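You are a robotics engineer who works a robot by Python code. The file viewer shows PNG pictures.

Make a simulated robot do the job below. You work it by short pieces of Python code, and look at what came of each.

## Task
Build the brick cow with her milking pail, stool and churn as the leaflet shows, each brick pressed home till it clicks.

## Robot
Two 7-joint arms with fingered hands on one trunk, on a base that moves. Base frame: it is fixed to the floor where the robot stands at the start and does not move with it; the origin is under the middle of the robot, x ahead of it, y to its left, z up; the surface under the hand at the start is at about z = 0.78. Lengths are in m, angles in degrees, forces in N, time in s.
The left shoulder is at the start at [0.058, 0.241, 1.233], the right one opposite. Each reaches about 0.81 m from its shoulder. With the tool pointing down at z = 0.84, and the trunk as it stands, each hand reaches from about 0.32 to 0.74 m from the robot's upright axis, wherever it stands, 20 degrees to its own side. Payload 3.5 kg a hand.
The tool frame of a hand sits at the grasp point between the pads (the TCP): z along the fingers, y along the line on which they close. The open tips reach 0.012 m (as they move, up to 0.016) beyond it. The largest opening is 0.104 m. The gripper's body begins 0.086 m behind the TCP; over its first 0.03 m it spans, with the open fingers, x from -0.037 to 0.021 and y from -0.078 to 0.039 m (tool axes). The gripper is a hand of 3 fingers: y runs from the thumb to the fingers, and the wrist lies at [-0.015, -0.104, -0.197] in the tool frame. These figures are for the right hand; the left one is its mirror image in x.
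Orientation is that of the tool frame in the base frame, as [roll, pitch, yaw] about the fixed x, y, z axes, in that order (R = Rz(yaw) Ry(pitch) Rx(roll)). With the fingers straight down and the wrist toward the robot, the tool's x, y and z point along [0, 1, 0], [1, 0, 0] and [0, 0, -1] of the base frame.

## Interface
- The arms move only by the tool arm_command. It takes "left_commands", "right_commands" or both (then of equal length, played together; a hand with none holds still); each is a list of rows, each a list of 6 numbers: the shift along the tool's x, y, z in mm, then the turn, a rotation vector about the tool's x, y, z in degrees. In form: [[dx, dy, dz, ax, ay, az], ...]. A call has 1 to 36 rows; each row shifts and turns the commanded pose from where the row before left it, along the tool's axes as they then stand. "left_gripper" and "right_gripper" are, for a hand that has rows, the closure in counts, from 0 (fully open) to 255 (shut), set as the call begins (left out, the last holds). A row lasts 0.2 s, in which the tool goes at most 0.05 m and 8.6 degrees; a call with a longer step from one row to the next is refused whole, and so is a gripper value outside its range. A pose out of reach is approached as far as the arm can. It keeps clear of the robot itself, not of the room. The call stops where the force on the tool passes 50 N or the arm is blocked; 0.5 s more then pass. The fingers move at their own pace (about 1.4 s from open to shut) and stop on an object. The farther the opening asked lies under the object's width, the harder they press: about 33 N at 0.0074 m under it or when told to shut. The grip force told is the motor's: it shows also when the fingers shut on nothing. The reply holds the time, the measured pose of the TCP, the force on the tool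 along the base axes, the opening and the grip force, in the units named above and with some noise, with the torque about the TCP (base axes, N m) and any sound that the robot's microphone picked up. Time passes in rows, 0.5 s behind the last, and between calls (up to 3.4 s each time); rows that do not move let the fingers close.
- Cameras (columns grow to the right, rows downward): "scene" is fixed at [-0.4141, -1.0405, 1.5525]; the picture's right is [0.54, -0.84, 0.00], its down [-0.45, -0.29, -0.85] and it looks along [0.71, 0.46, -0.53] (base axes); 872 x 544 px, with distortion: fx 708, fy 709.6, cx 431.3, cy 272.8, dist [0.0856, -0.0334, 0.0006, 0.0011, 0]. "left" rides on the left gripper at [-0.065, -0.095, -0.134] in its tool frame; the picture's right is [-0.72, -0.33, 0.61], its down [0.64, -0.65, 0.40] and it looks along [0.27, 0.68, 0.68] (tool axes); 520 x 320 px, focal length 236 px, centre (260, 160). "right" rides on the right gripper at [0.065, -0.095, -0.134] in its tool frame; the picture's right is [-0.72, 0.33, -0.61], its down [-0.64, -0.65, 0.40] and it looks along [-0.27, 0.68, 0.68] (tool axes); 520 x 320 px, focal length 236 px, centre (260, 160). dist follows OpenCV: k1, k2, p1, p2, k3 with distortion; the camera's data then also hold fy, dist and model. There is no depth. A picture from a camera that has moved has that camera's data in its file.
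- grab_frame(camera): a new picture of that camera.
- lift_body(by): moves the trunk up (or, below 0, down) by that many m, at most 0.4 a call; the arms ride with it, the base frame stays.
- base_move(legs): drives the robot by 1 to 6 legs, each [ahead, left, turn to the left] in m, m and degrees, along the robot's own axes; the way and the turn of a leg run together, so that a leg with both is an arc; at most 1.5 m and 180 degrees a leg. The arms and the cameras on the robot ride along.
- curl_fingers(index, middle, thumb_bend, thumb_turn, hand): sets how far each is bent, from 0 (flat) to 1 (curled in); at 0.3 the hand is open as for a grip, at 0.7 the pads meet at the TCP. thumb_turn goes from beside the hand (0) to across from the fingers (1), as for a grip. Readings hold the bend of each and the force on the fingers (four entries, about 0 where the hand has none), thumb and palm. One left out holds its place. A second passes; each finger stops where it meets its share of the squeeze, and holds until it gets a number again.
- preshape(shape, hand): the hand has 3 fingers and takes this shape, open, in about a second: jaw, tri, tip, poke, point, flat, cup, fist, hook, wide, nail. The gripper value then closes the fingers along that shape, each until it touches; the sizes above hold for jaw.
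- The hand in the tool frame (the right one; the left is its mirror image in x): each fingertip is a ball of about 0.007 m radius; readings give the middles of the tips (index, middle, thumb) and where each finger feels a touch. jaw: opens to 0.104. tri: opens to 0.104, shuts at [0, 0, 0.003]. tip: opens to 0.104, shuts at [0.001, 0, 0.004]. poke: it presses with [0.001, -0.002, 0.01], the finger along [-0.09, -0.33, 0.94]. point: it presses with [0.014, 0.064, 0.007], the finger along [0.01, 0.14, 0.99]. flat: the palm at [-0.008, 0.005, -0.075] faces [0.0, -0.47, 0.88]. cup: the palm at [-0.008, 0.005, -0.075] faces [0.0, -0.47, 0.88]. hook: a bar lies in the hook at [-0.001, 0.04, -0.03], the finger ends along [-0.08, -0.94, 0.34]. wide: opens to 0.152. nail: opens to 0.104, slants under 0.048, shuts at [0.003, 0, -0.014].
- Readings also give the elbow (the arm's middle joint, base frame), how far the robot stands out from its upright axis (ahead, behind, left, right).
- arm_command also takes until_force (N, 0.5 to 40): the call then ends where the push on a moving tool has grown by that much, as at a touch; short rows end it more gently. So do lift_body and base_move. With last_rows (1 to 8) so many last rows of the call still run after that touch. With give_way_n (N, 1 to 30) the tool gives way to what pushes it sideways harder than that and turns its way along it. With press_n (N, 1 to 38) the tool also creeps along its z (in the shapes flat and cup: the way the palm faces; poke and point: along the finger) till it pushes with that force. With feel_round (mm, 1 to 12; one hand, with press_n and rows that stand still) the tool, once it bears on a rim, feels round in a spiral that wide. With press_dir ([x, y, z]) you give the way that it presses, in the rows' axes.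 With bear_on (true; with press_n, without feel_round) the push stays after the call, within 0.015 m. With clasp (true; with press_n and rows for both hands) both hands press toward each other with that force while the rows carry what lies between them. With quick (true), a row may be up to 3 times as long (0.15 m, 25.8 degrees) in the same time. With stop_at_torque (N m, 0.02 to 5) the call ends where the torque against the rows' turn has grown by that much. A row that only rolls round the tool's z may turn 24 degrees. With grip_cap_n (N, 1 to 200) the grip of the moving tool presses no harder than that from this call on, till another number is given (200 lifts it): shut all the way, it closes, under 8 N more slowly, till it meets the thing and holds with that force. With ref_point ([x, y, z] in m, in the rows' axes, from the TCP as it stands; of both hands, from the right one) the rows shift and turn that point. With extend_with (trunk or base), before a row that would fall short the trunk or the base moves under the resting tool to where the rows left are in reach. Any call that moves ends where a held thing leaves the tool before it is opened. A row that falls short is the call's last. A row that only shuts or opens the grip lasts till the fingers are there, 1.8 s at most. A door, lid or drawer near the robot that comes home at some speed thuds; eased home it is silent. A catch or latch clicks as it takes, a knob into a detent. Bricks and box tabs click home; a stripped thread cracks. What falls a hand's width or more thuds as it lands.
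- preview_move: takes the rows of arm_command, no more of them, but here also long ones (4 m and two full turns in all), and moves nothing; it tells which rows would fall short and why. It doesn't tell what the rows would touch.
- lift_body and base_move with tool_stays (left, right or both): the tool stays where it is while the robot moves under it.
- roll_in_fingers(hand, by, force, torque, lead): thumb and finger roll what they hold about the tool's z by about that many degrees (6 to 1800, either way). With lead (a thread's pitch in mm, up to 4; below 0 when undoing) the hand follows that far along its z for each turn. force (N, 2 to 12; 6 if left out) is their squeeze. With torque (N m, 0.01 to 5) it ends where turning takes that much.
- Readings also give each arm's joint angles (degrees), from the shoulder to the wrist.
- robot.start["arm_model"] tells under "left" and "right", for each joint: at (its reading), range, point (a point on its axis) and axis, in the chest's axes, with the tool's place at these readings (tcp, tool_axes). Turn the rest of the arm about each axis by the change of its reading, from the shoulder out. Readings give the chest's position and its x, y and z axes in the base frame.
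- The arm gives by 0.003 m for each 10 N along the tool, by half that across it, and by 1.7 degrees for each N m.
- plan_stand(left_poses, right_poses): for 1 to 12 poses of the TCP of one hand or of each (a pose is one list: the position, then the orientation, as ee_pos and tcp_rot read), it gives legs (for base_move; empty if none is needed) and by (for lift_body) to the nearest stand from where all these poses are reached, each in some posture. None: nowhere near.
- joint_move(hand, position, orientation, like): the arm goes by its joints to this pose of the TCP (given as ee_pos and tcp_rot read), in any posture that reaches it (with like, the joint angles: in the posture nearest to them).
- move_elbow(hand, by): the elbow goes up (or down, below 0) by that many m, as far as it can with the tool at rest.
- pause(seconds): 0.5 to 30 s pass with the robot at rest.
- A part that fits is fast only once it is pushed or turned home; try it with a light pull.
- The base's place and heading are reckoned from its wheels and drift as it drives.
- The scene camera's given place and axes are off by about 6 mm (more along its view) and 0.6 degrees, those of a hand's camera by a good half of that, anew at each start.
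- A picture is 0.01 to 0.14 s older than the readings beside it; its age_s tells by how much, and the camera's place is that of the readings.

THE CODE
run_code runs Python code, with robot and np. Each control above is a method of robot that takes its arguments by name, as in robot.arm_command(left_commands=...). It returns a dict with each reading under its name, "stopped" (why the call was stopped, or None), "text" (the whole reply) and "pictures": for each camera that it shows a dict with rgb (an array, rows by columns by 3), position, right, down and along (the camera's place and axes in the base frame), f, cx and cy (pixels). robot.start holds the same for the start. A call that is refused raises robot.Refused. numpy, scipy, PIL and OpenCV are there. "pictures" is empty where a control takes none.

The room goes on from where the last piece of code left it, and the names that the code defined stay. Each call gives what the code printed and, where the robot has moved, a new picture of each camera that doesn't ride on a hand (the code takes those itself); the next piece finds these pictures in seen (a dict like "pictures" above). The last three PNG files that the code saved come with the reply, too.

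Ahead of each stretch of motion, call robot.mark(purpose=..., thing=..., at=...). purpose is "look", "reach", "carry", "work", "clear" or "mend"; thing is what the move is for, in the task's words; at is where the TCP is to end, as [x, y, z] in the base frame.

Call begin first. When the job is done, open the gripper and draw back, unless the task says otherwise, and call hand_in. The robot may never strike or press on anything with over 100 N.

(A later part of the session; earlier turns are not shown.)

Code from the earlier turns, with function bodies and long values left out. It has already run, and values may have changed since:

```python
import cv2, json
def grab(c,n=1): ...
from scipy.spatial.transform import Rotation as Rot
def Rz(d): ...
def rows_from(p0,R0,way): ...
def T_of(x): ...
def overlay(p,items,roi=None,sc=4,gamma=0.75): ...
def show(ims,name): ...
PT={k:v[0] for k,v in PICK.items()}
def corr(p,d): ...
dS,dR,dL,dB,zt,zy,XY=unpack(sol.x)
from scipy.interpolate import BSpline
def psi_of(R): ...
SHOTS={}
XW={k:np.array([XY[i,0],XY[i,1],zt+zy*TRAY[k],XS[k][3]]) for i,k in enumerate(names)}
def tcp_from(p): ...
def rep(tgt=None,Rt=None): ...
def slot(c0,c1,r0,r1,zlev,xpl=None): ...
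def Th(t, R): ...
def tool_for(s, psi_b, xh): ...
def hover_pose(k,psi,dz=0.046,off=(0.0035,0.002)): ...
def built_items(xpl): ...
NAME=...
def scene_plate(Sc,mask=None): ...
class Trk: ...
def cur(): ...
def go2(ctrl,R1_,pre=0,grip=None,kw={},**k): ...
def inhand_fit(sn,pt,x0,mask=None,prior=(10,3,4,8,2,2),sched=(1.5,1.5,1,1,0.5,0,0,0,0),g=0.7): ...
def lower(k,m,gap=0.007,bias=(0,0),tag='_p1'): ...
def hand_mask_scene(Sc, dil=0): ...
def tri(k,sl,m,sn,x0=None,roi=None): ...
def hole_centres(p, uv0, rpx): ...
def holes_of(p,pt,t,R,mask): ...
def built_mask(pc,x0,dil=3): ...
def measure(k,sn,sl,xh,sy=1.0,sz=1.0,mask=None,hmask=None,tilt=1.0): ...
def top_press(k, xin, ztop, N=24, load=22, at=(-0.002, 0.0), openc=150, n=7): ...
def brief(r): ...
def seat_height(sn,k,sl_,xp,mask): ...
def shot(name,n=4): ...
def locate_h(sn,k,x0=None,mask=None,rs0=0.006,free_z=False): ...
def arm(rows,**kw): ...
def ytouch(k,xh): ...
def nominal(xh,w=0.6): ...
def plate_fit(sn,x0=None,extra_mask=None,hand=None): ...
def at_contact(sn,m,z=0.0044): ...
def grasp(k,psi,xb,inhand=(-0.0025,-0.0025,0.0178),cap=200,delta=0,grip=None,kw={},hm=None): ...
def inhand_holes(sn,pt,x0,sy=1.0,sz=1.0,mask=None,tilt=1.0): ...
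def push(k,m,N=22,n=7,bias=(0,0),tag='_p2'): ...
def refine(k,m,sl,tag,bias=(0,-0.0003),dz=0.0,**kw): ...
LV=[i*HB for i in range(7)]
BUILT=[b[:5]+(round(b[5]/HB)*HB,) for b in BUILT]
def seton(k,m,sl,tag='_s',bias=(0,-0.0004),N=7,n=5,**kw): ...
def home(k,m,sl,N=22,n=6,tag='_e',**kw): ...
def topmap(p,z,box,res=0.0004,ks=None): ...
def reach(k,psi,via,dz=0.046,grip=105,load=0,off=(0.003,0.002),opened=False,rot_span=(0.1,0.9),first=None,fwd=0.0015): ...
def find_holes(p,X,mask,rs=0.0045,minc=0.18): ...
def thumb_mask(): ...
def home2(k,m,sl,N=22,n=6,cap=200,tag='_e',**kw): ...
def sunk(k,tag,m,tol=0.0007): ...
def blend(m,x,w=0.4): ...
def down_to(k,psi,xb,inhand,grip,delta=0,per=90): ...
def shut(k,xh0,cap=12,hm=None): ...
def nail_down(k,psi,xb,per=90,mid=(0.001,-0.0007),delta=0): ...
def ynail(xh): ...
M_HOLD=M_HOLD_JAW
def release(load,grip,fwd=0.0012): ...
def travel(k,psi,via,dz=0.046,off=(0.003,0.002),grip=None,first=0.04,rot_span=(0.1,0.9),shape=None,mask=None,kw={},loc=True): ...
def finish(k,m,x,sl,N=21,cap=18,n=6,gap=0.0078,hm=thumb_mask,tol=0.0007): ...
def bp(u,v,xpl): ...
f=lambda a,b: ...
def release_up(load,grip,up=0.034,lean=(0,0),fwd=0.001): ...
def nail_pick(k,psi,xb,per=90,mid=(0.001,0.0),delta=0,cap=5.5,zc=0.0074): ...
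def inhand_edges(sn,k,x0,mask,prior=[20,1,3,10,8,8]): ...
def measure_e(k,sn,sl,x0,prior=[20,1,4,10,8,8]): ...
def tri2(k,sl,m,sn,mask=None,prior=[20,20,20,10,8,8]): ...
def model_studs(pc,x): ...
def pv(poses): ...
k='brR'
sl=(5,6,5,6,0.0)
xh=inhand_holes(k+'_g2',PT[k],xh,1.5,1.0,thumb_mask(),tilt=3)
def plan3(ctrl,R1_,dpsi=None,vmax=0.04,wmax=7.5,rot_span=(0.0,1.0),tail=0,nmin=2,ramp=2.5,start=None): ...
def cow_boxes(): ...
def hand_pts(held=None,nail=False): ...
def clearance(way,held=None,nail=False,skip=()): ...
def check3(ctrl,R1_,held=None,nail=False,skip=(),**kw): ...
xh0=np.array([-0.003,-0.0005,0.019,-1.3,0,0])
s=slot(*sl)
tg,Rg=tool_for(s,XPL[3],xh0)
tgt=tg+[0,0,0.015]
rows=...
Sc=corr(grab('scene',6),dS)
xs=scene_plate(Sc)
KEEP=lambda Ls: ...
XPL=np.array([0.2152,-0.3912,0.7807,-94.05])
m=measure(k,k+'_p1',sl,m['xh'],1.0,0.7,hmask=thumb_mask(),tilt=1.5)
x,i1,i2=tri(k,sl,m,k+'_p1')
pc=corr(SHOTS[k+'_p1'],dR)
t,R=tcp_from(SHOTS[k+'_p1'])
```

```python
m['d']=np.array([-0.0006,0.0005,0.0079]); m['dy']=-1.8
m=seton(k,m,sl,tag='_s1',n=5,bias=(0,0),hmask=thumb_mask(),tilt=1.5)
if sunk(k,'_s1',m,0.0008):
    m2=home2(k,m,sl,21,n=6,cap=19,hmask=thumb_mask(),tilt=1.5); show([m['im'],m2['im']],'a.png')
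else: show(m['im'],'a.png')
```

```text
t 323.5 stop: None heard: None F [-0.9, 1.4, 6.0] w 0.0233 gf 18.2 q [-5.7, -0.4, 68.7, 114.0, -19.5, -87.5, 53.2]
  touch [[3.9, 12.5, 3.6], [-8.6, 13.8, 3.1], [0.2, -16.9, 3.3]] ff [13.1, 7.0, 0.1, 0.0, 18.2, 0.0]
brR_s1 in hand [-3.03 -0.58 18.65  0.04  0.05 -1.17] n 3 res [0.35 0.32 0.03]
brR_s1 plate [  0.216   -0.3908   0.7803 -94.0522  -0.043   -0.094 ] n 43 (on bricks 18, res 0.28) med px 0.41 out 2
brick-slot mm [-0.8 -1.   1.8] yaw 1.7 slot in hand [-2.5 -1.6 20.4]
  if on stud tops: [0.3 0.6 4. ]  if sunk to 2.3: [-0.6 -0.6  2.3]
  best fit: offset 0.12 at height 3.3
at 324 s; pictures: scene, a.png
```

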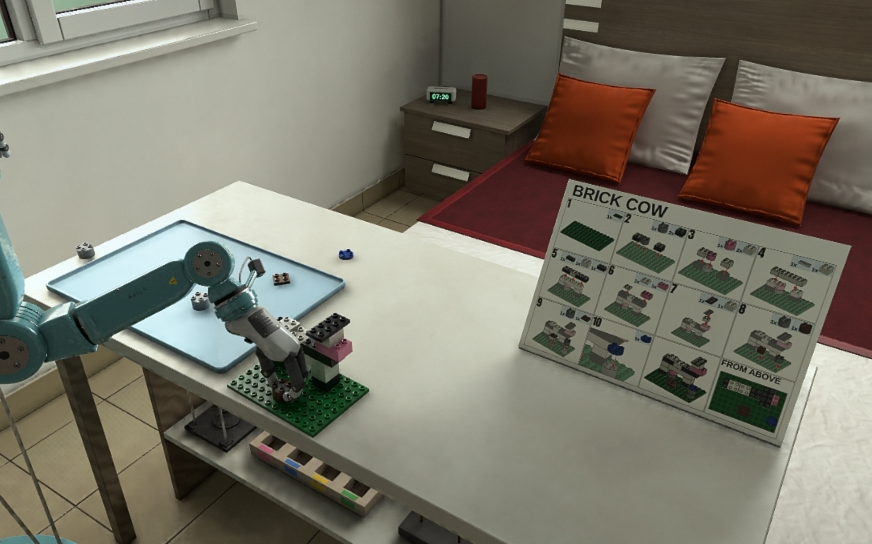

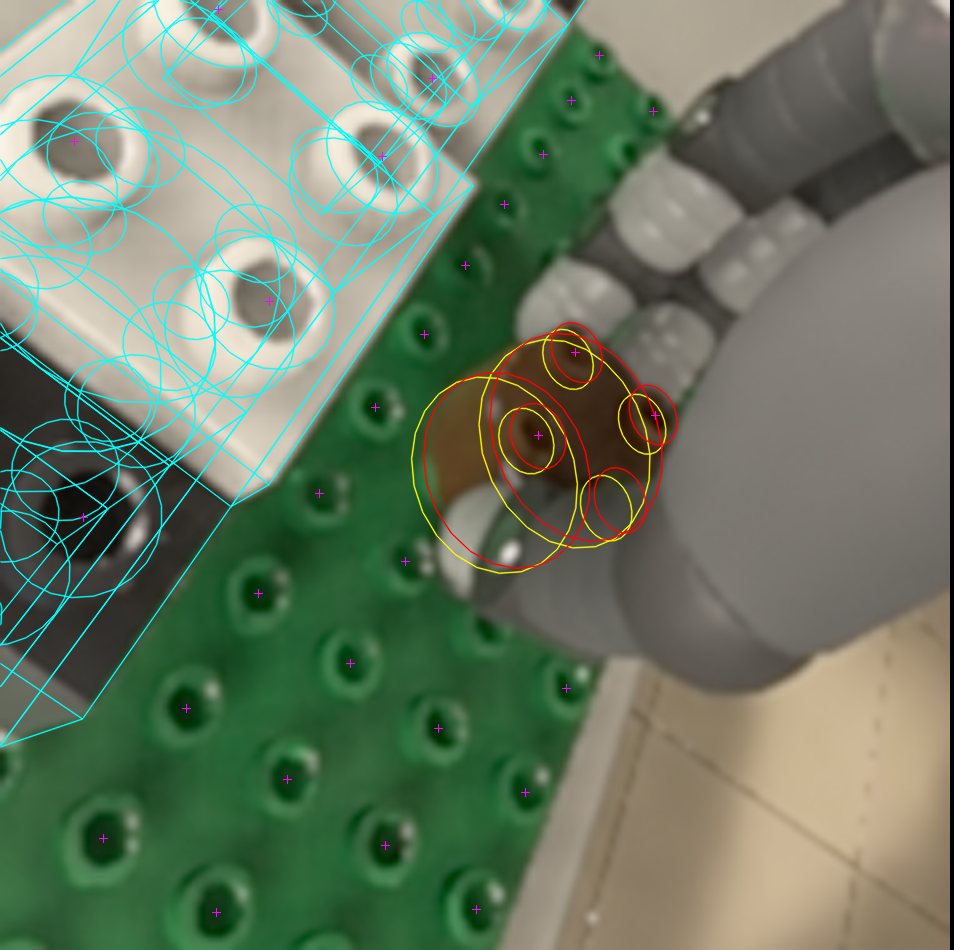

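```python
m2=home2(k,m,sl,21,n=6,cap=19,hmask=thumb_mask(),tilt=1.5); show([m2['im']],'a.png'); rep()
```

```text
t 324.9 stop: None heard: click F [-0.6, 2.7, 20.7] w 0.0241 gf 18.3 q [-5.5, -0.6, 68.6, 113.0, -19.8, -86.1, 53.7]
  touch [[4.3, 13.1, 4.6], [-9.5, 13.1, 2.8], [-1.4, -16.7, 3.6]] ff [13.3, 7.6, 0.0, 0.0, 23.7, 0.0]
  meanF [-1.04, 3.02, 15.56]
brR_e in hand [-3.88  0.37 18.01 -1.48 -0.9  -0.97] n 2 res [0.23 0.16]
brR_e plate [  0.2161  -0.3912   0.7818 -94.1131  -0.0621  -0.1239] n 42 (on bricks 18, res 0.26) med px 0.31 out 4
brick-slot mm [-1.  -2.4 -1.8] yaw 3.1 slot in hand [-3.3 -1.9 16.2]
  on the ray at height 0: [-0.  -1.1  0. ]
tcp [ 0.1872 -0.3908  0.8029] psi -92.45 tilt [ 0.34 -0.36]
at 325 s; pictures: scene, a.png
```

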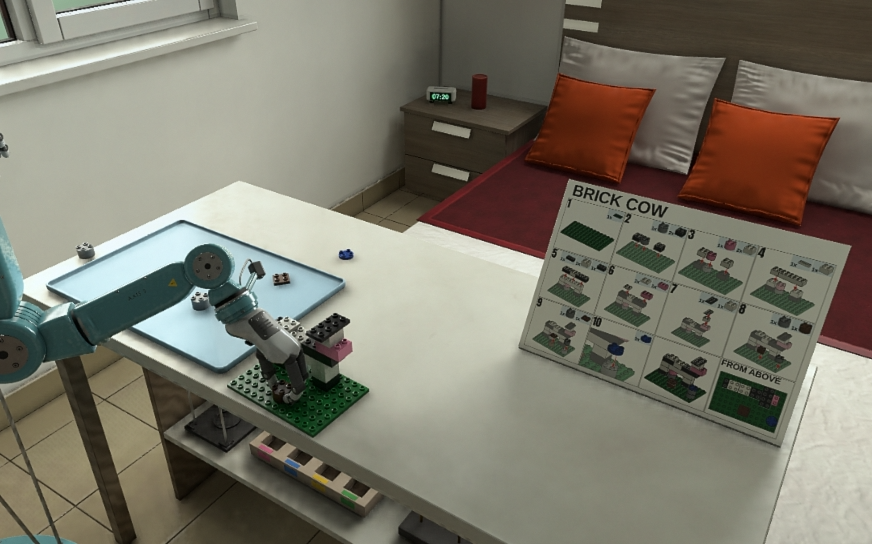

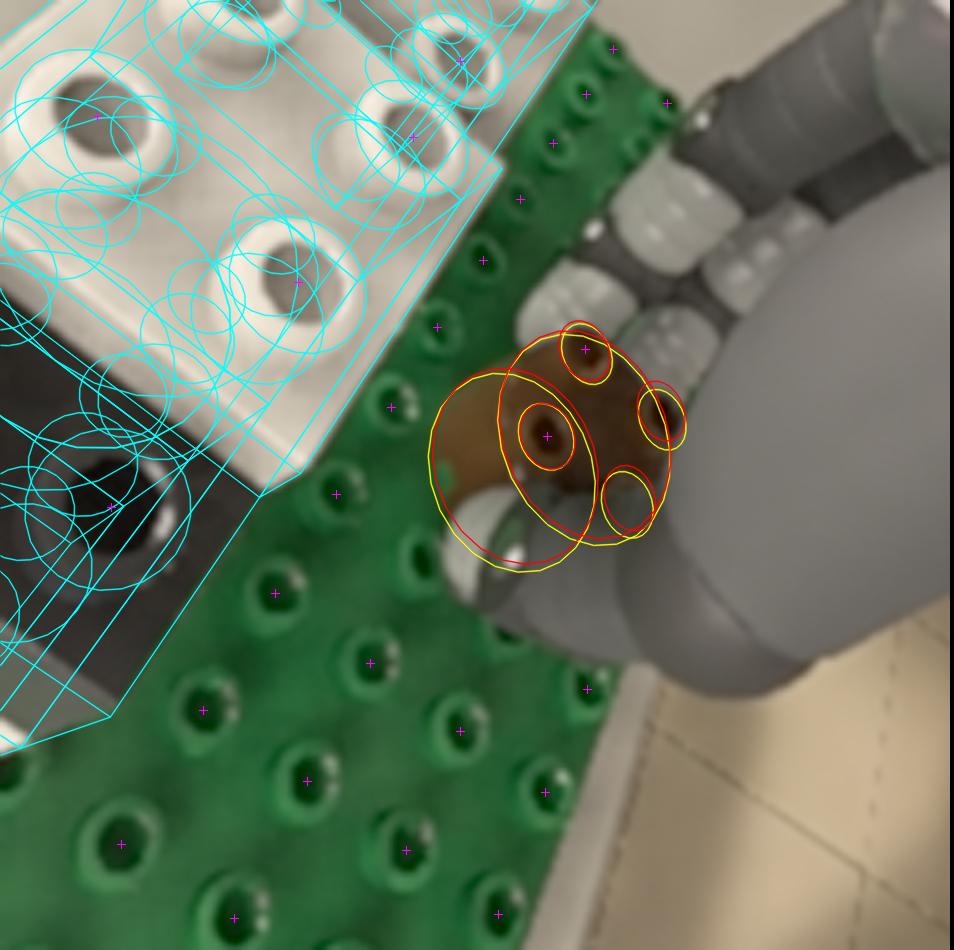

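```python
BUILT.append((k,)+sl); XPL=np.array([0.2156,-0.3912,0.7807,-94.05])
def go3(ctrl,R1_,held=None,nail=False,skip=(),grip=None,kwa={},minc=3,**kw):
    rows=plan3(ctrl,R1_,**kw); tx=robot.preview_move(right_commands=rows)['text']; cl=clearance(plan3.way,held,nail,skip)
    if not tx.startswith('every') or cl.min()<minc: print('PREVIEW',tx,cl); raise RuntimeError('not run')
    a=dict(kwa)
    if grip is not None: a['right_gripper']=int(grip)
    r=arm(rows,**a); print('  rows',len(rows),'min clear',cl.min(),'dev',arm.dev); brief(r); return r
k='g2'; release(21,128,fwd=0.0003)
tgt,Rg=hover_pose(k,-71.4,0.044,(0.0025,0.001)); t,R=cur()
robot.mark(purpose='reach',thing=NAME[k],at=[float(tgt[0]),float(tgt[1]),0.805])
go3([t+[-0.004,0,0.035],(0.180,-0.385,0.905),(0.25,-0.31,0.92),(0.292,-0.13,0.89),tgt+[0,0,0.02],tgt],Rg,skip=('brR',),grip=110,rot_span=(0.3,0.9),tail=1); rep(tgt,Rg)
shot(k+'_h',5); xb=locate_h(k+'_h',k); locate_h(k+'_h',k,free_z=True)
show(overlay(corr(SHOTS[k+'_h'],dR),[(PT[k],xb)],(80,60,380,320),4),'a.png')
```

```text
t 326.0 stop: None heard: None F [0.2, -0.8, 0.0] w 0.0435 gf 0.1 q [-5.5, -0.3, 68.9, 114.7, -19.5, -88.4, 52.7]
  rows 14 min clear 5.0 dev [[0.8, -1.0, -0.5], [0.1, -2.0, -0.6]]
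t 329.1 stop: None heard: None F [-0.7, -0.1, 0.3] w 0.058 gf 0.0 q [4.2, -0.6, 12.0, 120.6, -41.0, -112.4, 71.2]
tcp [ 0.2957 -0.0879  0.8473] psi -71.51 tilt [-0.01 -0.01] err mm [ 0.4 -1.3 -0.5] rot err [-0.01  0.01 -0.11]
g2_h g2 [ 0.2941 -0.0865  0.7856 17.1529] d [ 1.4 -0.  -0.  -1.5] n 3 res [0.3  0.06 0.2 ]
g2_h g2 [ 0.2937 -0.088   0.7831 17.1696] d [ 1.1 -1.6 -2.5 -1.5] n 3 res [0.13 0.19 0.1 ]
at 329 s; pictures: scene, a.png
```

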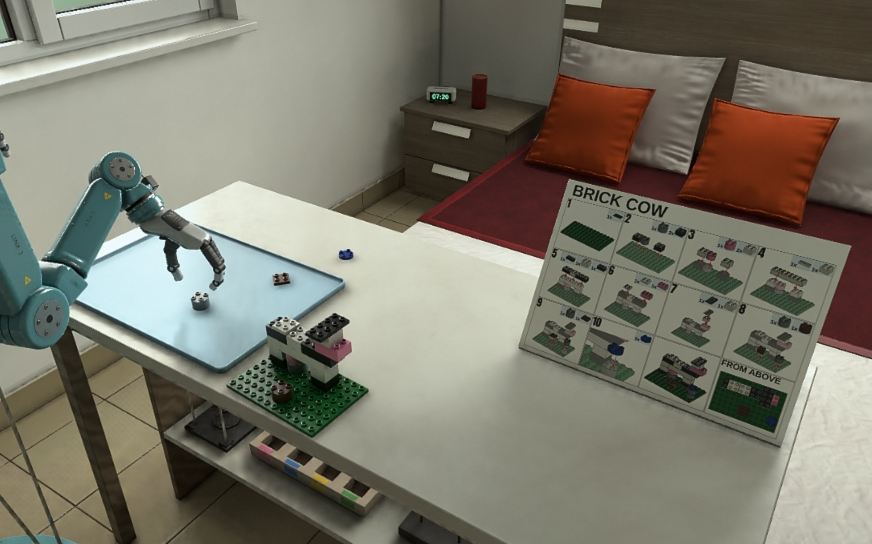

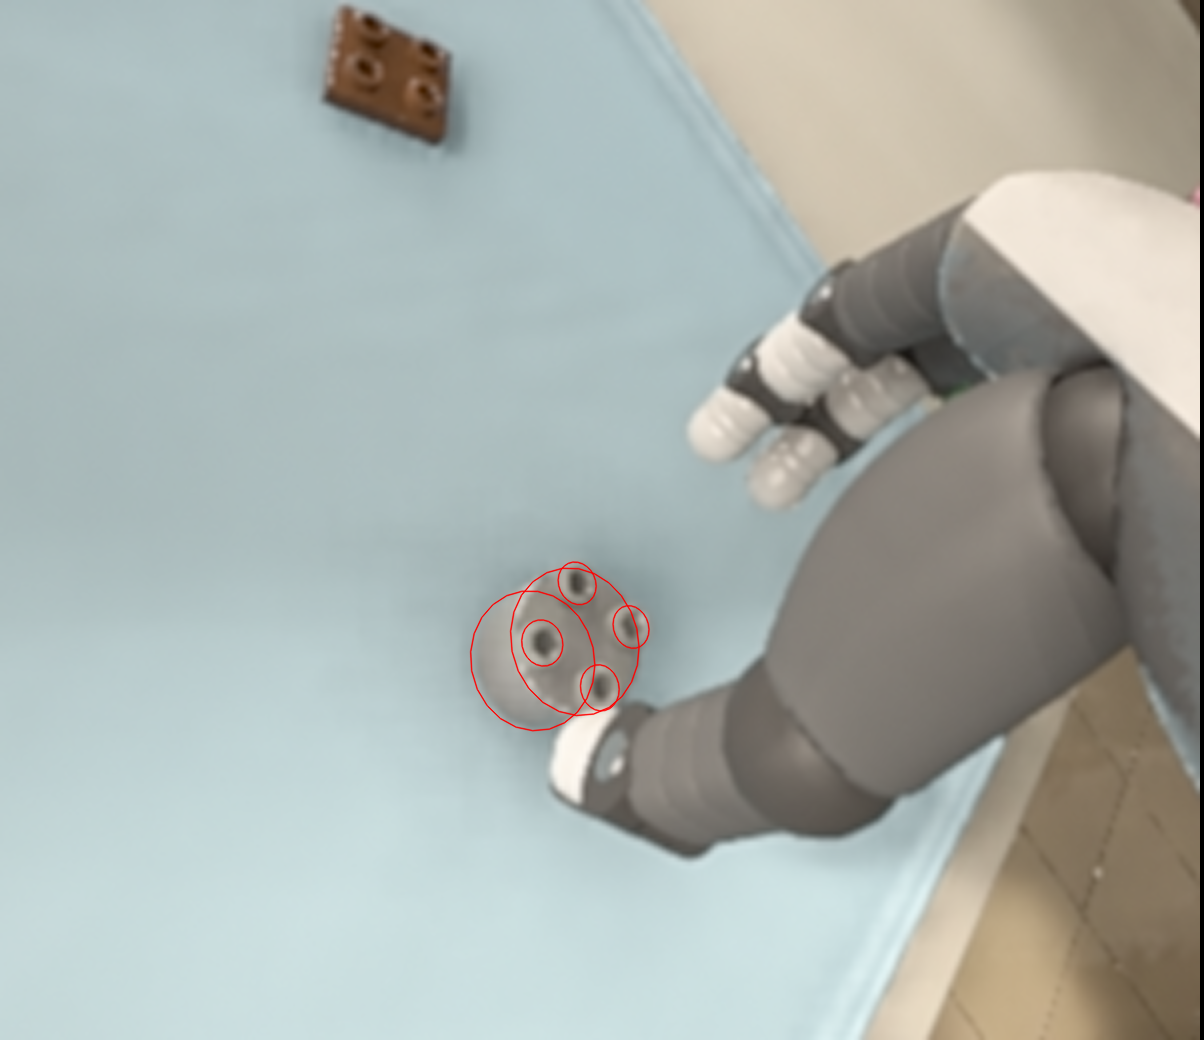

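```python
xb=np.array([0.2938,-0.0868,0.7856,17.5])
xh=grasp(k,-72,xb,inhand=(-0.0025,-0.001,0.0190),cap=18,grip=138)
sl=(10,11,5,6,0.0)
def carry3(k,sl,xh0,via,gap=0.014,psi=None,nail=False,skip=(),back=0.005,high=0.04,**kw):
    s=slot(*sl); tg,Rg=tool_for(s,XPL[3] if psi is None else psi,xh0); tgt=tg+[0,0,gap]; t,R=cur()
    robot.mark(purpose='carry',thing=NAME[k],at=[float(v) for v in tg])
    go3([t+[0,0,0.035]]+list(via)+[(tgt[0]-back,tgt[1],tgt[2]+high),tgt],Rg,held=xh0,nail=nail,skip=skip,tail=1,**kw); rep(tgt,Rg); shot(k+'_p0',6)
if inhand_holes.ok:
    x0=nominal(xh,0.0); x0[1]=-0.0007
    carry3(k,sl,x0,[(0.285,-0.16,0.89),(0.24,-0.32,0.925),(0.172,-0.42,0.905)],rot_span=(0.1,0.6),high=0.035)
    m=measure(k,k+'_p0',sl,x0,1.0,0.7,hmask=thumb_mask(),tilt=1.5); x,i1,i2=tri(k,sl,m,k+'_p0'); show([m['im'],i1],'a.png')
else: show(grasp.im,'a.png')
```

```text
rows 5 dev [[-0.0, 0.6, -1.1], [0.0, -0.7, -2.0]]
t 330.6 stop: None heard: None F [0.7, -0.1, -0.6] w 0.0471 gf 0.0 q [2.1, -0.4, 11.4, 113.4, -38.6, -106.6, 78.7]
tcp [ 0.2965 -0.087   0.8038] psi -72.53 tilt [-0.09 -0.07] err mm [-0.  -0.  -0.8] rot err [-0.07  0.09 -0.03]
t 332.1 stop: None heard: None F [0.8, -0.5, -0.3] w 0.0254 gf 12.3 q [2.1, -0.4, 11.4, 113.4, -38.5, -106.5, 78.7]
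  touch [[3.9, 13.5, 4.5], [-9.5, 12.7, 4.6], [1.0, -16.8, 2.8]] ff [5.7, 4.0, 0.0, 0.0, 9.8, 0.0]
  expected in-hand y,z -1.0 17.9 dev [[0.0, 0.5, -0.4], [0.1, -0.8, -1.2]]
g2_g1 in hand [-2.84 -1.54 17.93 -0.21 -0.43 -0.25] n 3 res [0.1  0.09 0.15]
  rows 16 min clear 5.0 dev [[1.1, 0.4, -1.0], [-0.9, -1.2, -0.4]]
t 335.7 stop: None heard: None F [0.6, -0.6, 1.1] w 0.0226 gf 13.0 q [-3.9, 9.4, 79.4, 102.8, -15.0, -84.3, 45.5]
  touch [[4.6, 13.0, 4.2], [-9.4, 13.6, 4.3], [0.3, -16.3, 2.6]] ff [7.1, 5.6, 0.0, 0.0, 11.4, 0.0]
tcp [ 0.1809 -0.47    0.8168] psi -94.09 tilt [0.07 0.12] err mm [ 0.1 -0.3 -0.6] rot err [ 0.12 -0.07  0.17]
g2_p0 in hand [-2.28 -1.27 18.28  0.9   0.12  1.44] n 3 res [0.3  0.16 0.04]
g2_p0 plate [  0.2151  -0.3903   0.7801 -94.0695   0.0378  -0.077 ] n 27 (on bricks 13, res 0.26) med px 0.24 out 0
brick-slot mm [ 1.6 -0.7 13.6] yaw -0.9 slot in hand [-3.5 -1.9 31.8]
scene plate [  0.2141  -0.3912   0.7807 -94.3932] 0.77
tri (plate axes: x right, y away) [ 0.8  0.6 14.  -1.6  0.6 -0.2] 0.77 0.79
at 336 s; pictures: scene, a.png
```

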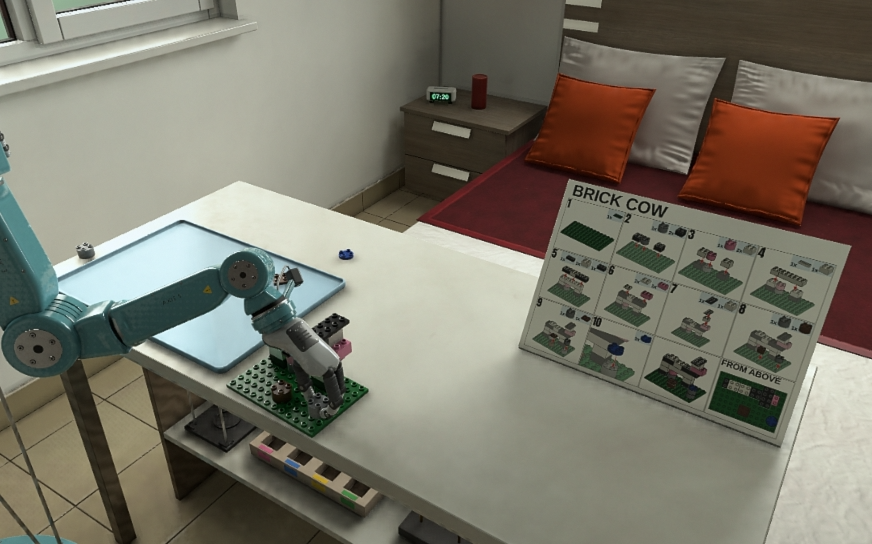

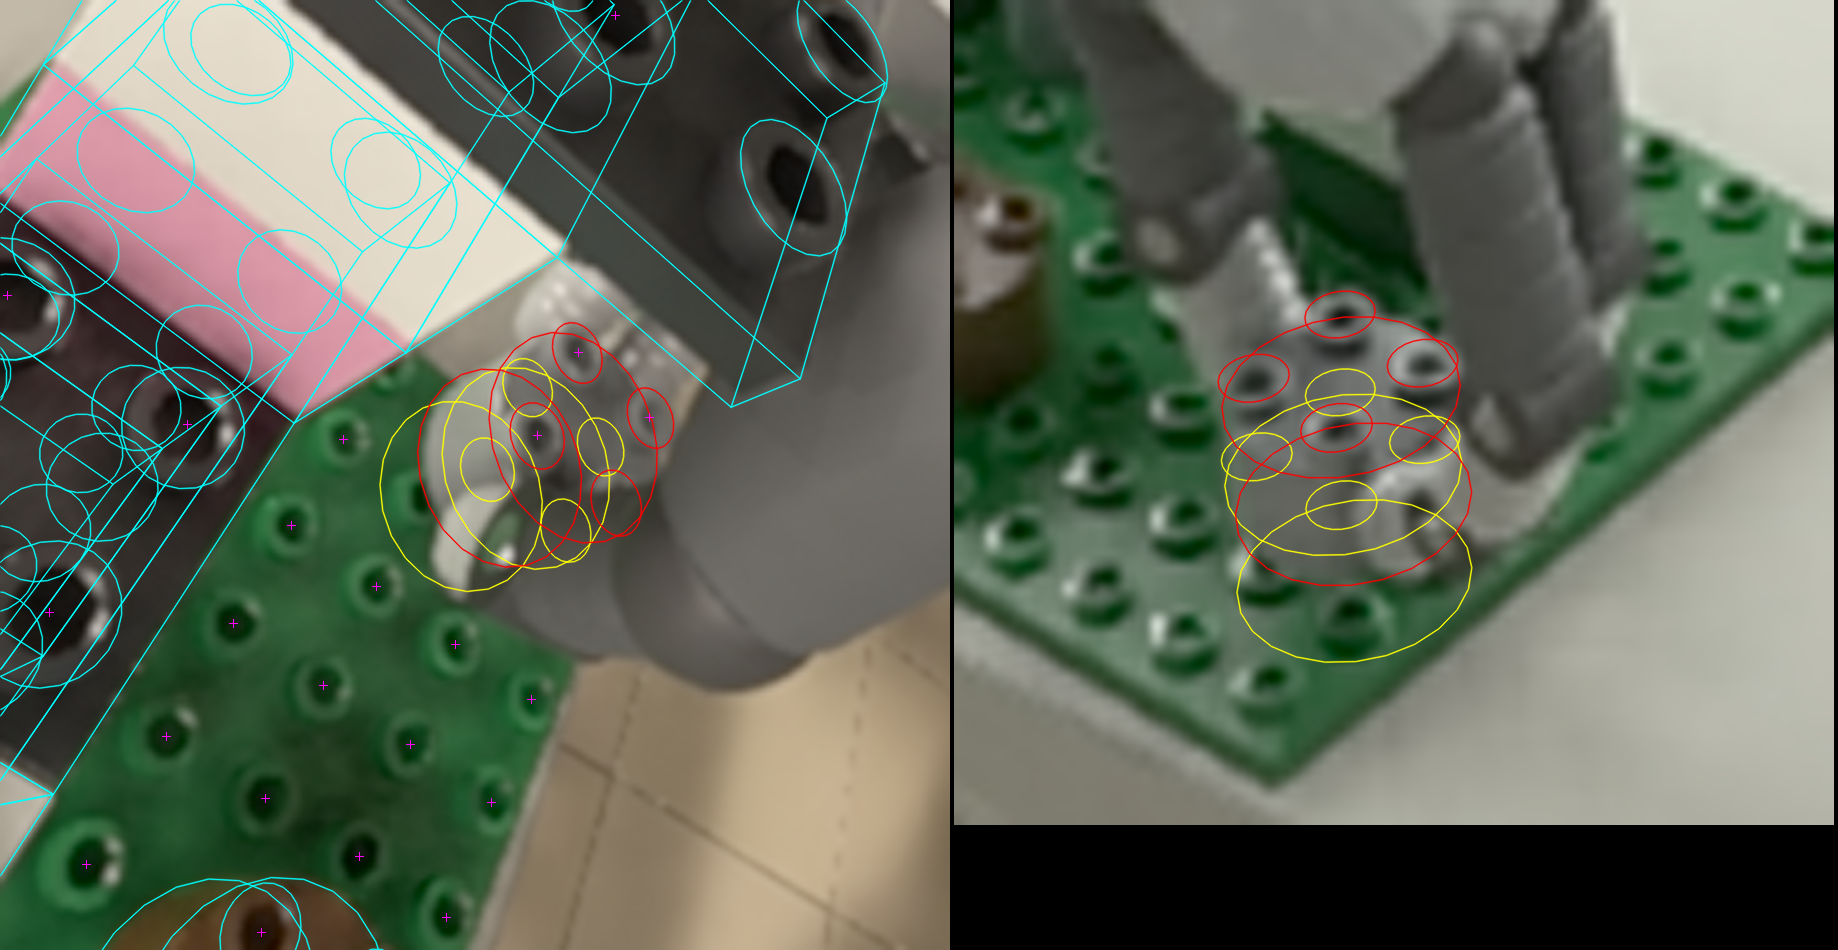

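```python
def finish2(k,m,x,sl,N=21,cap=19,n=6,gap=0.0078,tol=0.0008):
    blend(m,x); m['dy']=0.5*(m['dy']+x[3])
    lower(k,m,gap=gap,bias=(0,0))
    m=measure(k,k+'_p1',sl,m['xh'],1.0,0.7,hmask=thumb_mask(),tilt=1.5)
    x,i1,i2=tri(k,sl,m,k+'_p1')
    if blend(m,x):
        m['dy']=0.5*(m['dy']+x[3])
        m=seton(k,m,sl,tag='_s1',n=5,bias=(0,-0.0002),hmask=thumb_mask(),tilt=1.5); dy=m['dy']; m['dy']*=0.6
        if sunk(k,'_s1',m,tol):
            m2=home2(k,m,sl,N,n=n,cap=cap,hmask=thumb_mask(),tilt=1.5); show([m['im'],m2['im']],'a.png'); return m2
        m['dy']=dy; show(m['im'],'a.png')
    else: show([m['im'],i1],'a.png')
    return m
m=finish2(k,m,x,sl)
```

```text
tri world [ 0.5 -0.8 14. ]
t 336.4 stop: None heard: None F [-1.1, -0.4, 0.8] w 0.0224 gf 12.8 q [-4.3, 8.8, 79.3, 102.5, -14.4, -83.0, 45.1]
  touch [[3.5, 13.4, 4.5], [-9.4, 12.7, 3.6], [-0.2, -16.7, 3.0]] ff [7.6, 5.2, 0.1, 0.0, 11.5, 0.0]
  dev [[-0.8, 1.6, 1.0], [0.2, -0.1, 1.2]]
g2_p1 in hand [-2.57 -1.26 18.25  0.82 -0.95  0.73] n 3 res [0.15 0.16 0.17]
g2_p1 plate [  0.2145  -0.3899   0.7798 -94.0362   0.0226  -0.0694] n 24 (on bricks 12, res 0.28) med px 0.29 out 0
brick-slot mm [ 0.4 -0.2  8.5] yaw 0.2 slot in hand [-2.7 -1.2 26.7]
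scene plate [  0.2141  -0.3912   0.7807 -94.3955] 0.76
tri (plate axes: x right, y away) [ 0.3 -0.4  8.9 -0.9  0.9 -0.7] 0.77 0.82
  tri world [-0.4 -0.2  8.9]
t 337.7 stop: None heard: None F [0.2, 1.3, 5.5] w 0.0241 gf 17.9 q [-4.4, 8.3, 79.1, 101.6, -14.4, -81.3, 45.3]
  touch [[3.9, 11.9, 3.3], [-10.5, 12.6, 3.9], [0.3, -16.9, 3.1]] ff [10.3, 7.2, 0.1, 0.0, 17.5, 0.0]
g2_s1 in hand [-3.31 -1.07 18.    1.52 -0.67 -0.81] n 3 res [0.27 0.27 0.1 ]
g2_s1 plate [  0.215   -0.3888   0.7809 -94.4047   0.0087  -0.0421] n 24 (on bricks 11, res 0.21) med px 0.26 out 1
brick-slot mm [-0.5 -1.   2.2] yaw 0.3 slot in hand [-3.1 -1.9 20.2]
  if on stud tops: [0.5 0.2 4. ]  if sunk to 2.3: [-0.4 -1.   2.3]
  best fit: offset 0.23 at height 3.5
t 339.1 stop: None heard: click F [-1.5, 3.2, 20.0] w 0.0239 gf 18.2 q [-4.3, 8.1, 79.1, 100.6, -14.5, -79.9, 45.6]
  touch [[5.8, 11.2, 3.6], [-10.1, 12.1, 3.0], [1.0, -19.3, 3.8]] ff [10.0, 8.0, 0.0, 0.0, 25.5, 0.0]
  meanF [-1.5, 2.8, 15.49]
g2_e in hand [-4.03 -0.89 17.72  2.33 -1.51 -0.76] n 2 res [0.16 0.13]
g2_e plate [  0.2148  -0.3891   0.7805 -94.3418  -0.0222   0.0131] n 23 (on bricks 11, res 0.38) med px 0.37 out 0
brick-slot mm [-0.9 -2.1 -1.6] yaw -0.5 slot in hand [-3.4 -2.6 16.1]
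  on the ray at height 0: [-0.1 -0.9  0. ]
at 339 s; pictures: scene, a.png
```

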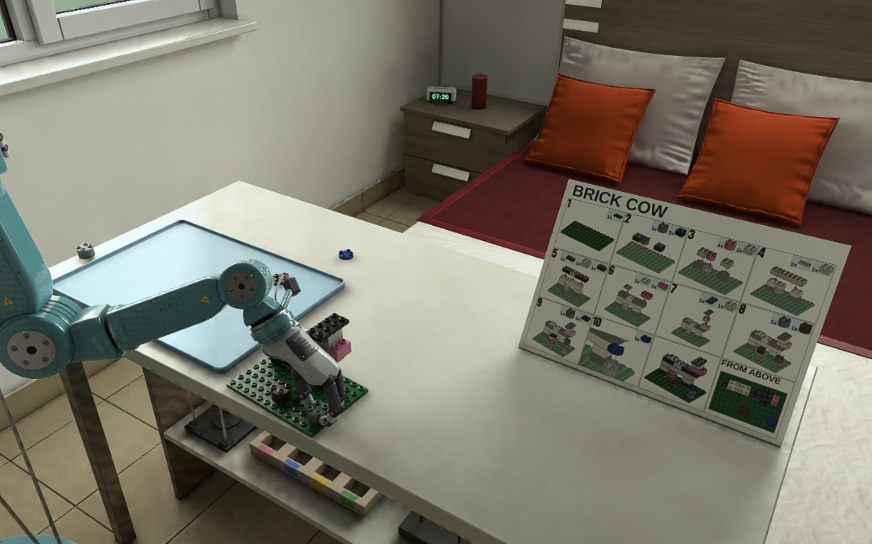

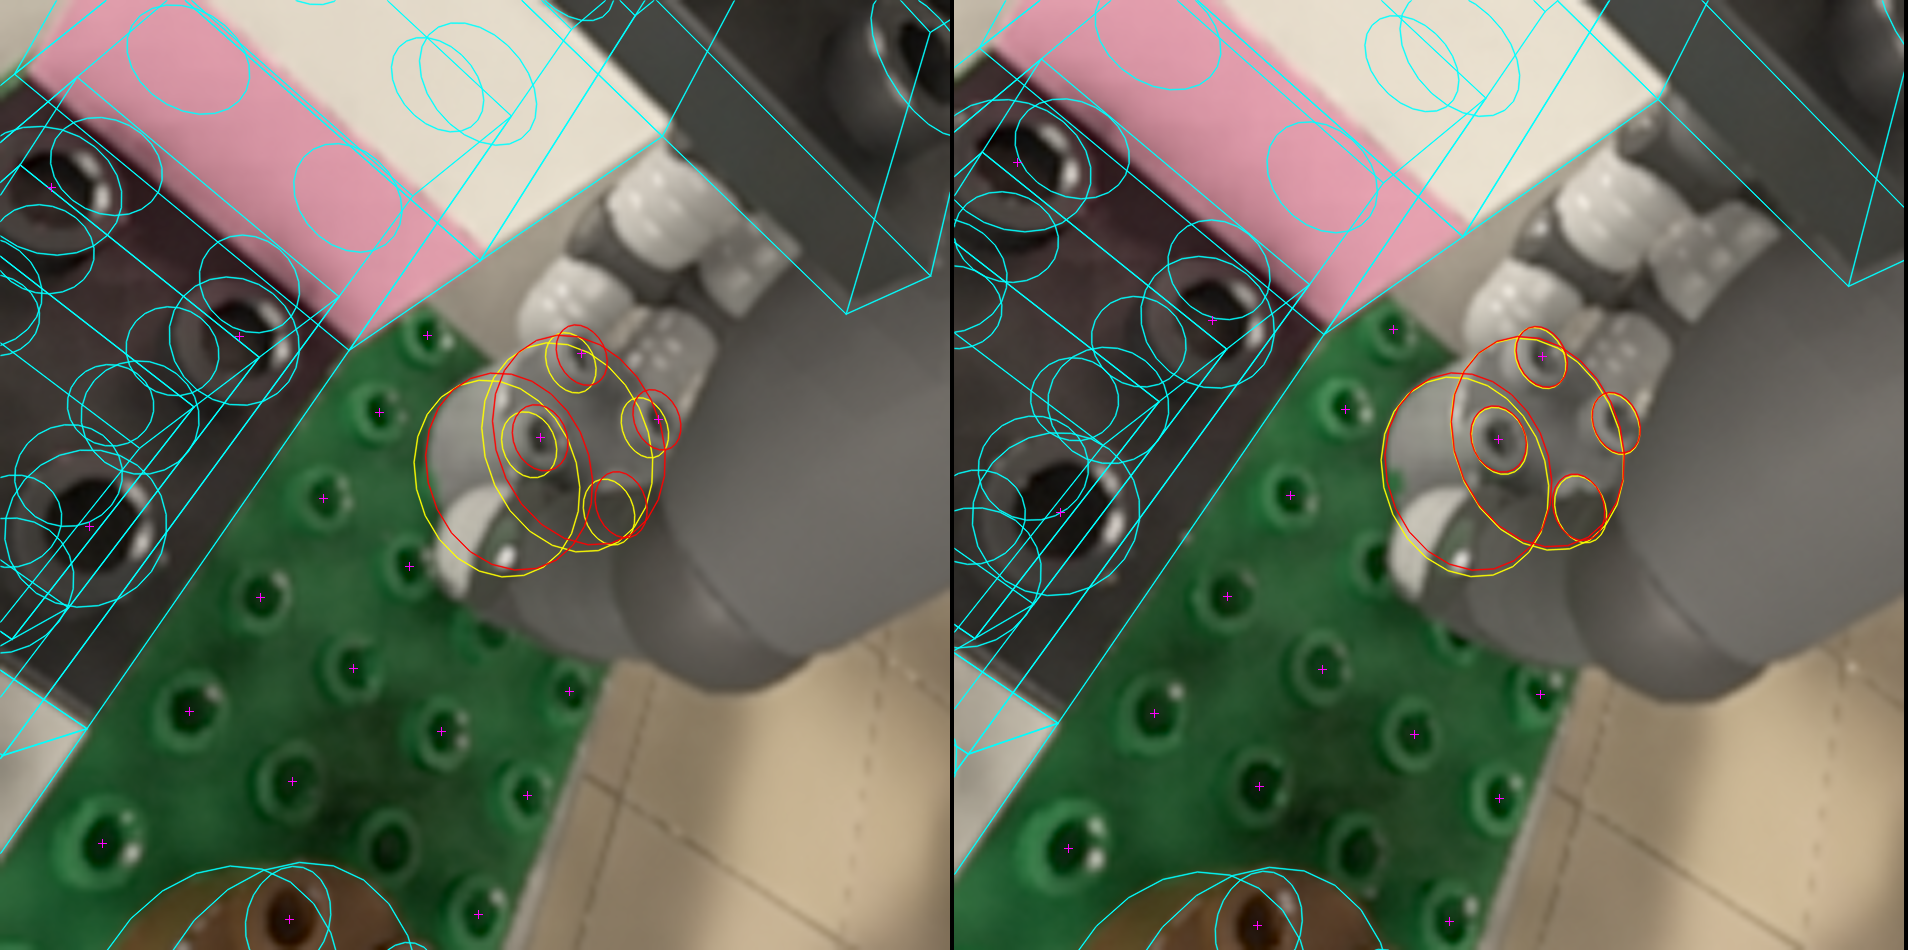

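```python
BUILT.append((k,)+sl); XPL=np.array([0.215,-0.3895,0.7807,-94.25])
k='g3'; print(XW[k])
tgt,Rg=hover_pose(k,89,0.044,(0.0025,0.001)); t,R=cur(); t1=t+[0,0,0.008]
ctrl=[t1+[-0.004,0,0.035],(0.172,-0.43,0.895),(0.235,-0.325,0.92),(0.325,-0.18,0.90),(0.325,0.05,0.885),(0.305,0.22,0.88),tgt+[0,0,0.02],tgt]
rows=plan3(ctrl,Rg,rot_span=(0.2,0.93),wmax=8.2,tail=1,start=(t1,R)); print(len(rows),clearance(plan3.way,skip=('g2',)))
tx=robot.preview_move(right_commands=[[0,0,-19,0,0,0]]+rows)['text']; print(tx[:300])
if tx.startswith('every') and len(rows)<=36:
    release(21,128,fwd=0.0003)
    robot.mark(purpose='reach',thing=NAME[k],at=[float(tgt[0]),float(tgt[1]),0.799])
    go3(ctrl,Rg,skip=('g2',),grip=110,rot_span=(0.2,0.93),wmax=8.2,tail=1); rep(tgt,Rg)
    shot(k+'_h',5); xb=locate_h(k+'_h',k); locate_h(k+'_h',k,free_z=True)
    show(overlay(corr(SHOTS[k+'_h'],dR),[(PT[k],xb)],(80,60,380,320),4),'a.png')
```

```text
[ 0.3035  0.2642  0.7803 -0.8767]
31 [  7.  10.   9.   4.  10.  26.  27.  26.  34.  54.  81. 108. 137. 164. 188. 209. 224. 238. 254. 263. 273. 286. 303. 324. 350. 380. 414. 446. 460. 460.]
every row is in reach
right fingertips at the last pose, as now bent (base frame): [[0.296, 0.28, 0.841], [0.315, 0.281, 0.842], [0.301, 0.243, 0.843]]
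t 340.2 stop: None heard: None F [-0.6, 0.1, -0.6] w 0.0435 gf 0.2 q [-4.1, 8.3, 79.1, 102.2, -14.5, -82.0, 44.9]
  rows 31 min clear 5.0 dev [[-1.2, -0.3, -2.5], [-0.7, -0.2, -2.2]]
t 346.7 stop: None heard: None F [-0.8, -0.3, -0.5] w 0.0577 gf 0.1 q [31.7, 13.9, -24.5, 89.0, 43.8, -76.3, -33.6]
tcp [0.3    0.265  0.8401] psi 89.03 tilt [-0.45 -0.24] err mm [-1.  -0.3 -2.4] rot err [-0.24  0.45  0.03]
g3_h g3 [ 0.3045  0.2634  0.7803 -1.4738] d [ 1.  -0.8 -0.  -0.6] n 3 res [0.07 0.07 0.19]
g3_h g3 [ 0.305   0.2642  0.7789 -1.4823] d [ 1.6 -0.  -1.4 -0.6] n 3 res [0.05 0.08 0.07]
at 347 s; pictures: scene, a.png
```

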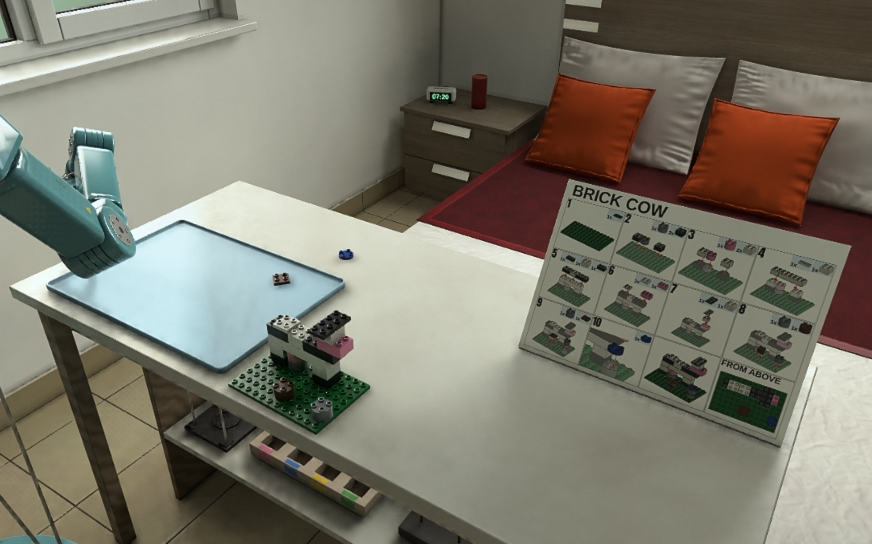

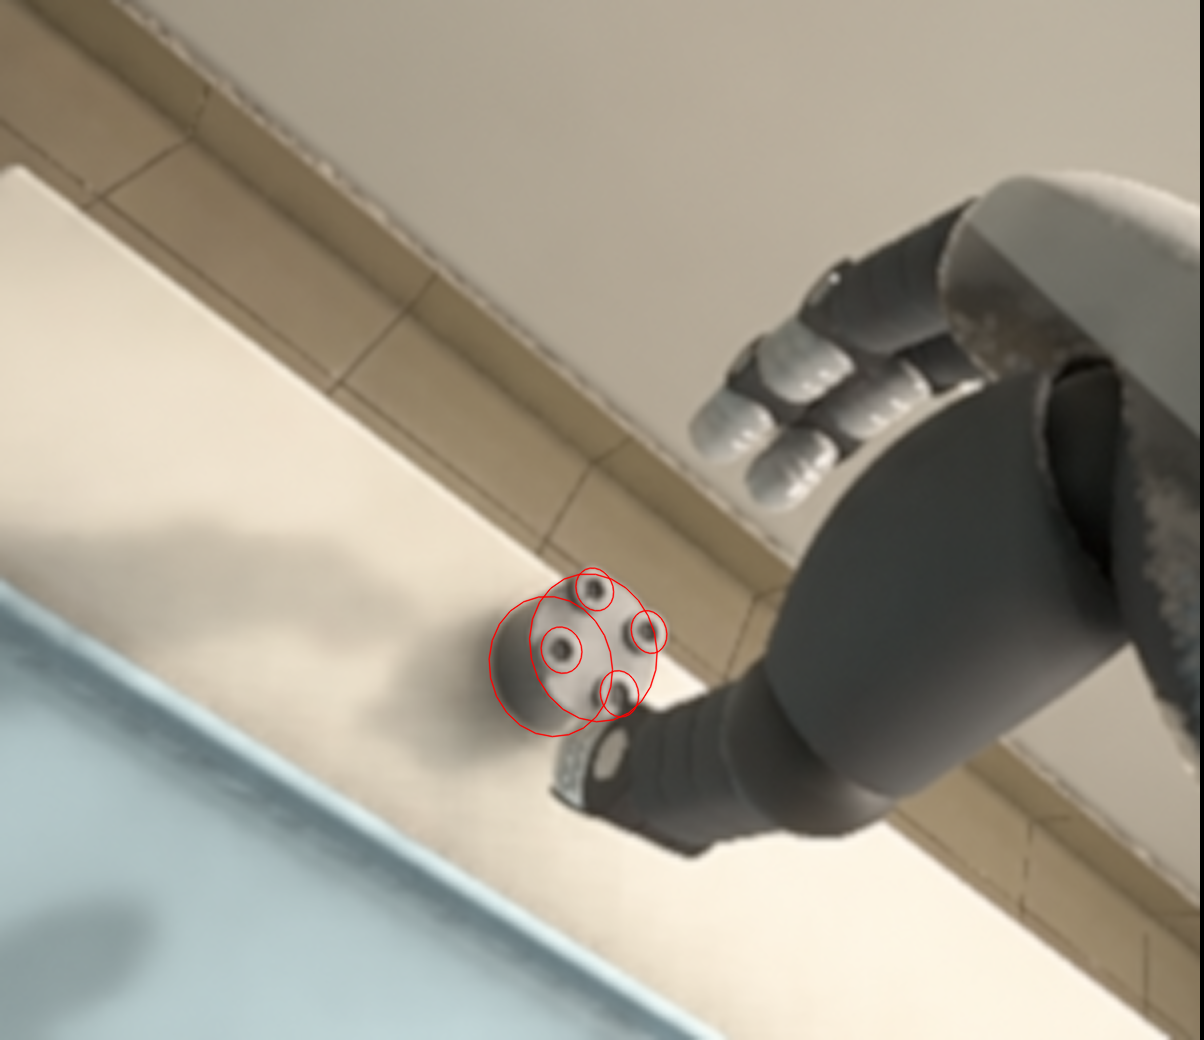

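```python
Sc=corr(grab('scene',6),dS); xs=scene_plate(Sc)
XPL=np.array([xs[0]+0.0009,xs[1]+0.001,0.7807,xs[3]+0.3])
xb=np.array([0.3047,0.2637,0.7803,-1.4])
xh=grasp(k,89,xb,inhand=(-0.0025,-0.001,0.0178),cap=18,grip=140)
sl=(10,11,5,6,LV[1])
if inhand_holes.ok:
    x0=nominal(xh,0.0); x0[1]=-0.0008
    carry3(k,sl,x0,[(0.31,0.19,0.868),(0.325,0.03,0.885),(0.325,-0.18,0.90),(0.235,-0.325,0.925),(0.173,-0.425,0.91)],rot_span=(0.05,0.8),wmax=8.2,high=0.03,skip=('g2',))
    m=measure(k,k+'_p0',sl,x0,1.0,0.7,hmask=thumb_mask(),tilt=1.5); x,i1,i2=tri(k,sl,m,k+'_p0'); show([m['im'],i1],'a.png')
else: show(grasp.im,'a.png')
```

```text
scene plate [  0.2186  -0.3908   0.7807 -93.3987] 0.67
  rows 5 dev [[1.0, -1.0, -1.2], [1.2, -0.8, -0.3]]
t 348.2 stop: None heard: None F [0.5, 0.2, -0.5] w 0.0468 gf 0.1 q [29.8, 13.1, -25.1, 82.5, 43.5, -69.1, -38.1]
tcp [0.3028 0.2643 0.7977] psi 88.52 tilt [-0.03  0.05] err mm [ 0.6 -0.5 -0.4] rot err [ 0.05  0.03 -0.08]
t 349.9 stop: None heard: None F [0.1, 0.7, -0.7] w 0.0242 gf 12.9 q [29.8, 13.1, -25.2, 82.5, 43.4, -69.1, -38.0]
  touch [[4.1, 14.4, 4.5], [-9.6, 14.5, 4.6], [-0.4, -16.0, 3.8]] ff [9.6, 5.3, 0.0, 0.0, 14.8, 0.0]
  expected in-hand y,z -1.0 17.4 dev [[0.5, -0.2, -0.5], [0.6, 0.1, 0.3]]
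g3_g1 in hand [-2.37 -0.98 17.39 -0.05  0.24  0.13] n 3 res [0.07 0.08 0.09]
  rows 31 min clear 6.0 dev [[3.2, 0.4, 0.4], [2.6, -0.4, 0.2]]
t 356.5 stop: None heard: None F [-0.7, 1.7, 0.0] w 0.021 gf 12.8 q [-9.7, 11.9, 75.2, 105.1, -10.5, -88.2, 50.4]
  touch [[3.3, 13.2, 4.2], [-8.9, 12.9, 3.8], [-0.5, -17.3, 3.1]] ff [7.7, 5.5, 0.1, 0.1, 11.8, 0.1]
tcp [ 0.1884 -0.4689  0.8365] psi -92.96 tilt [ 0.29 -0.28] err mm [ 2.9 -0.   0.3] rot err [-0.28 -0.29  0.18]
g3_p0 in hand [-1.4  -1.69 18.29 -3.55  0.64  0.81] n 3 res [0.41 2.2  0.13]
g3_p0 plate [  0.2209  -0.3884   0.7813 -92.5028  -0.0238  -0.0012] n 27 (on bricks 13, res 0.27) med px 0.28 out 0
brick-slot mm [ 1.9 -0.1 12.8] yaw 3.1 slot in hand [-3.2 -1.9 31.1]
scene plate [  0.2196  -0.3901   0.7807 -92.9565] 0.81
tri (plate axes: x right, y away) [ 1.   0.4 13.  -0.3  0.4 -0.1] 0.69 0.52
at 357 s; pictures: scene, a.png
```

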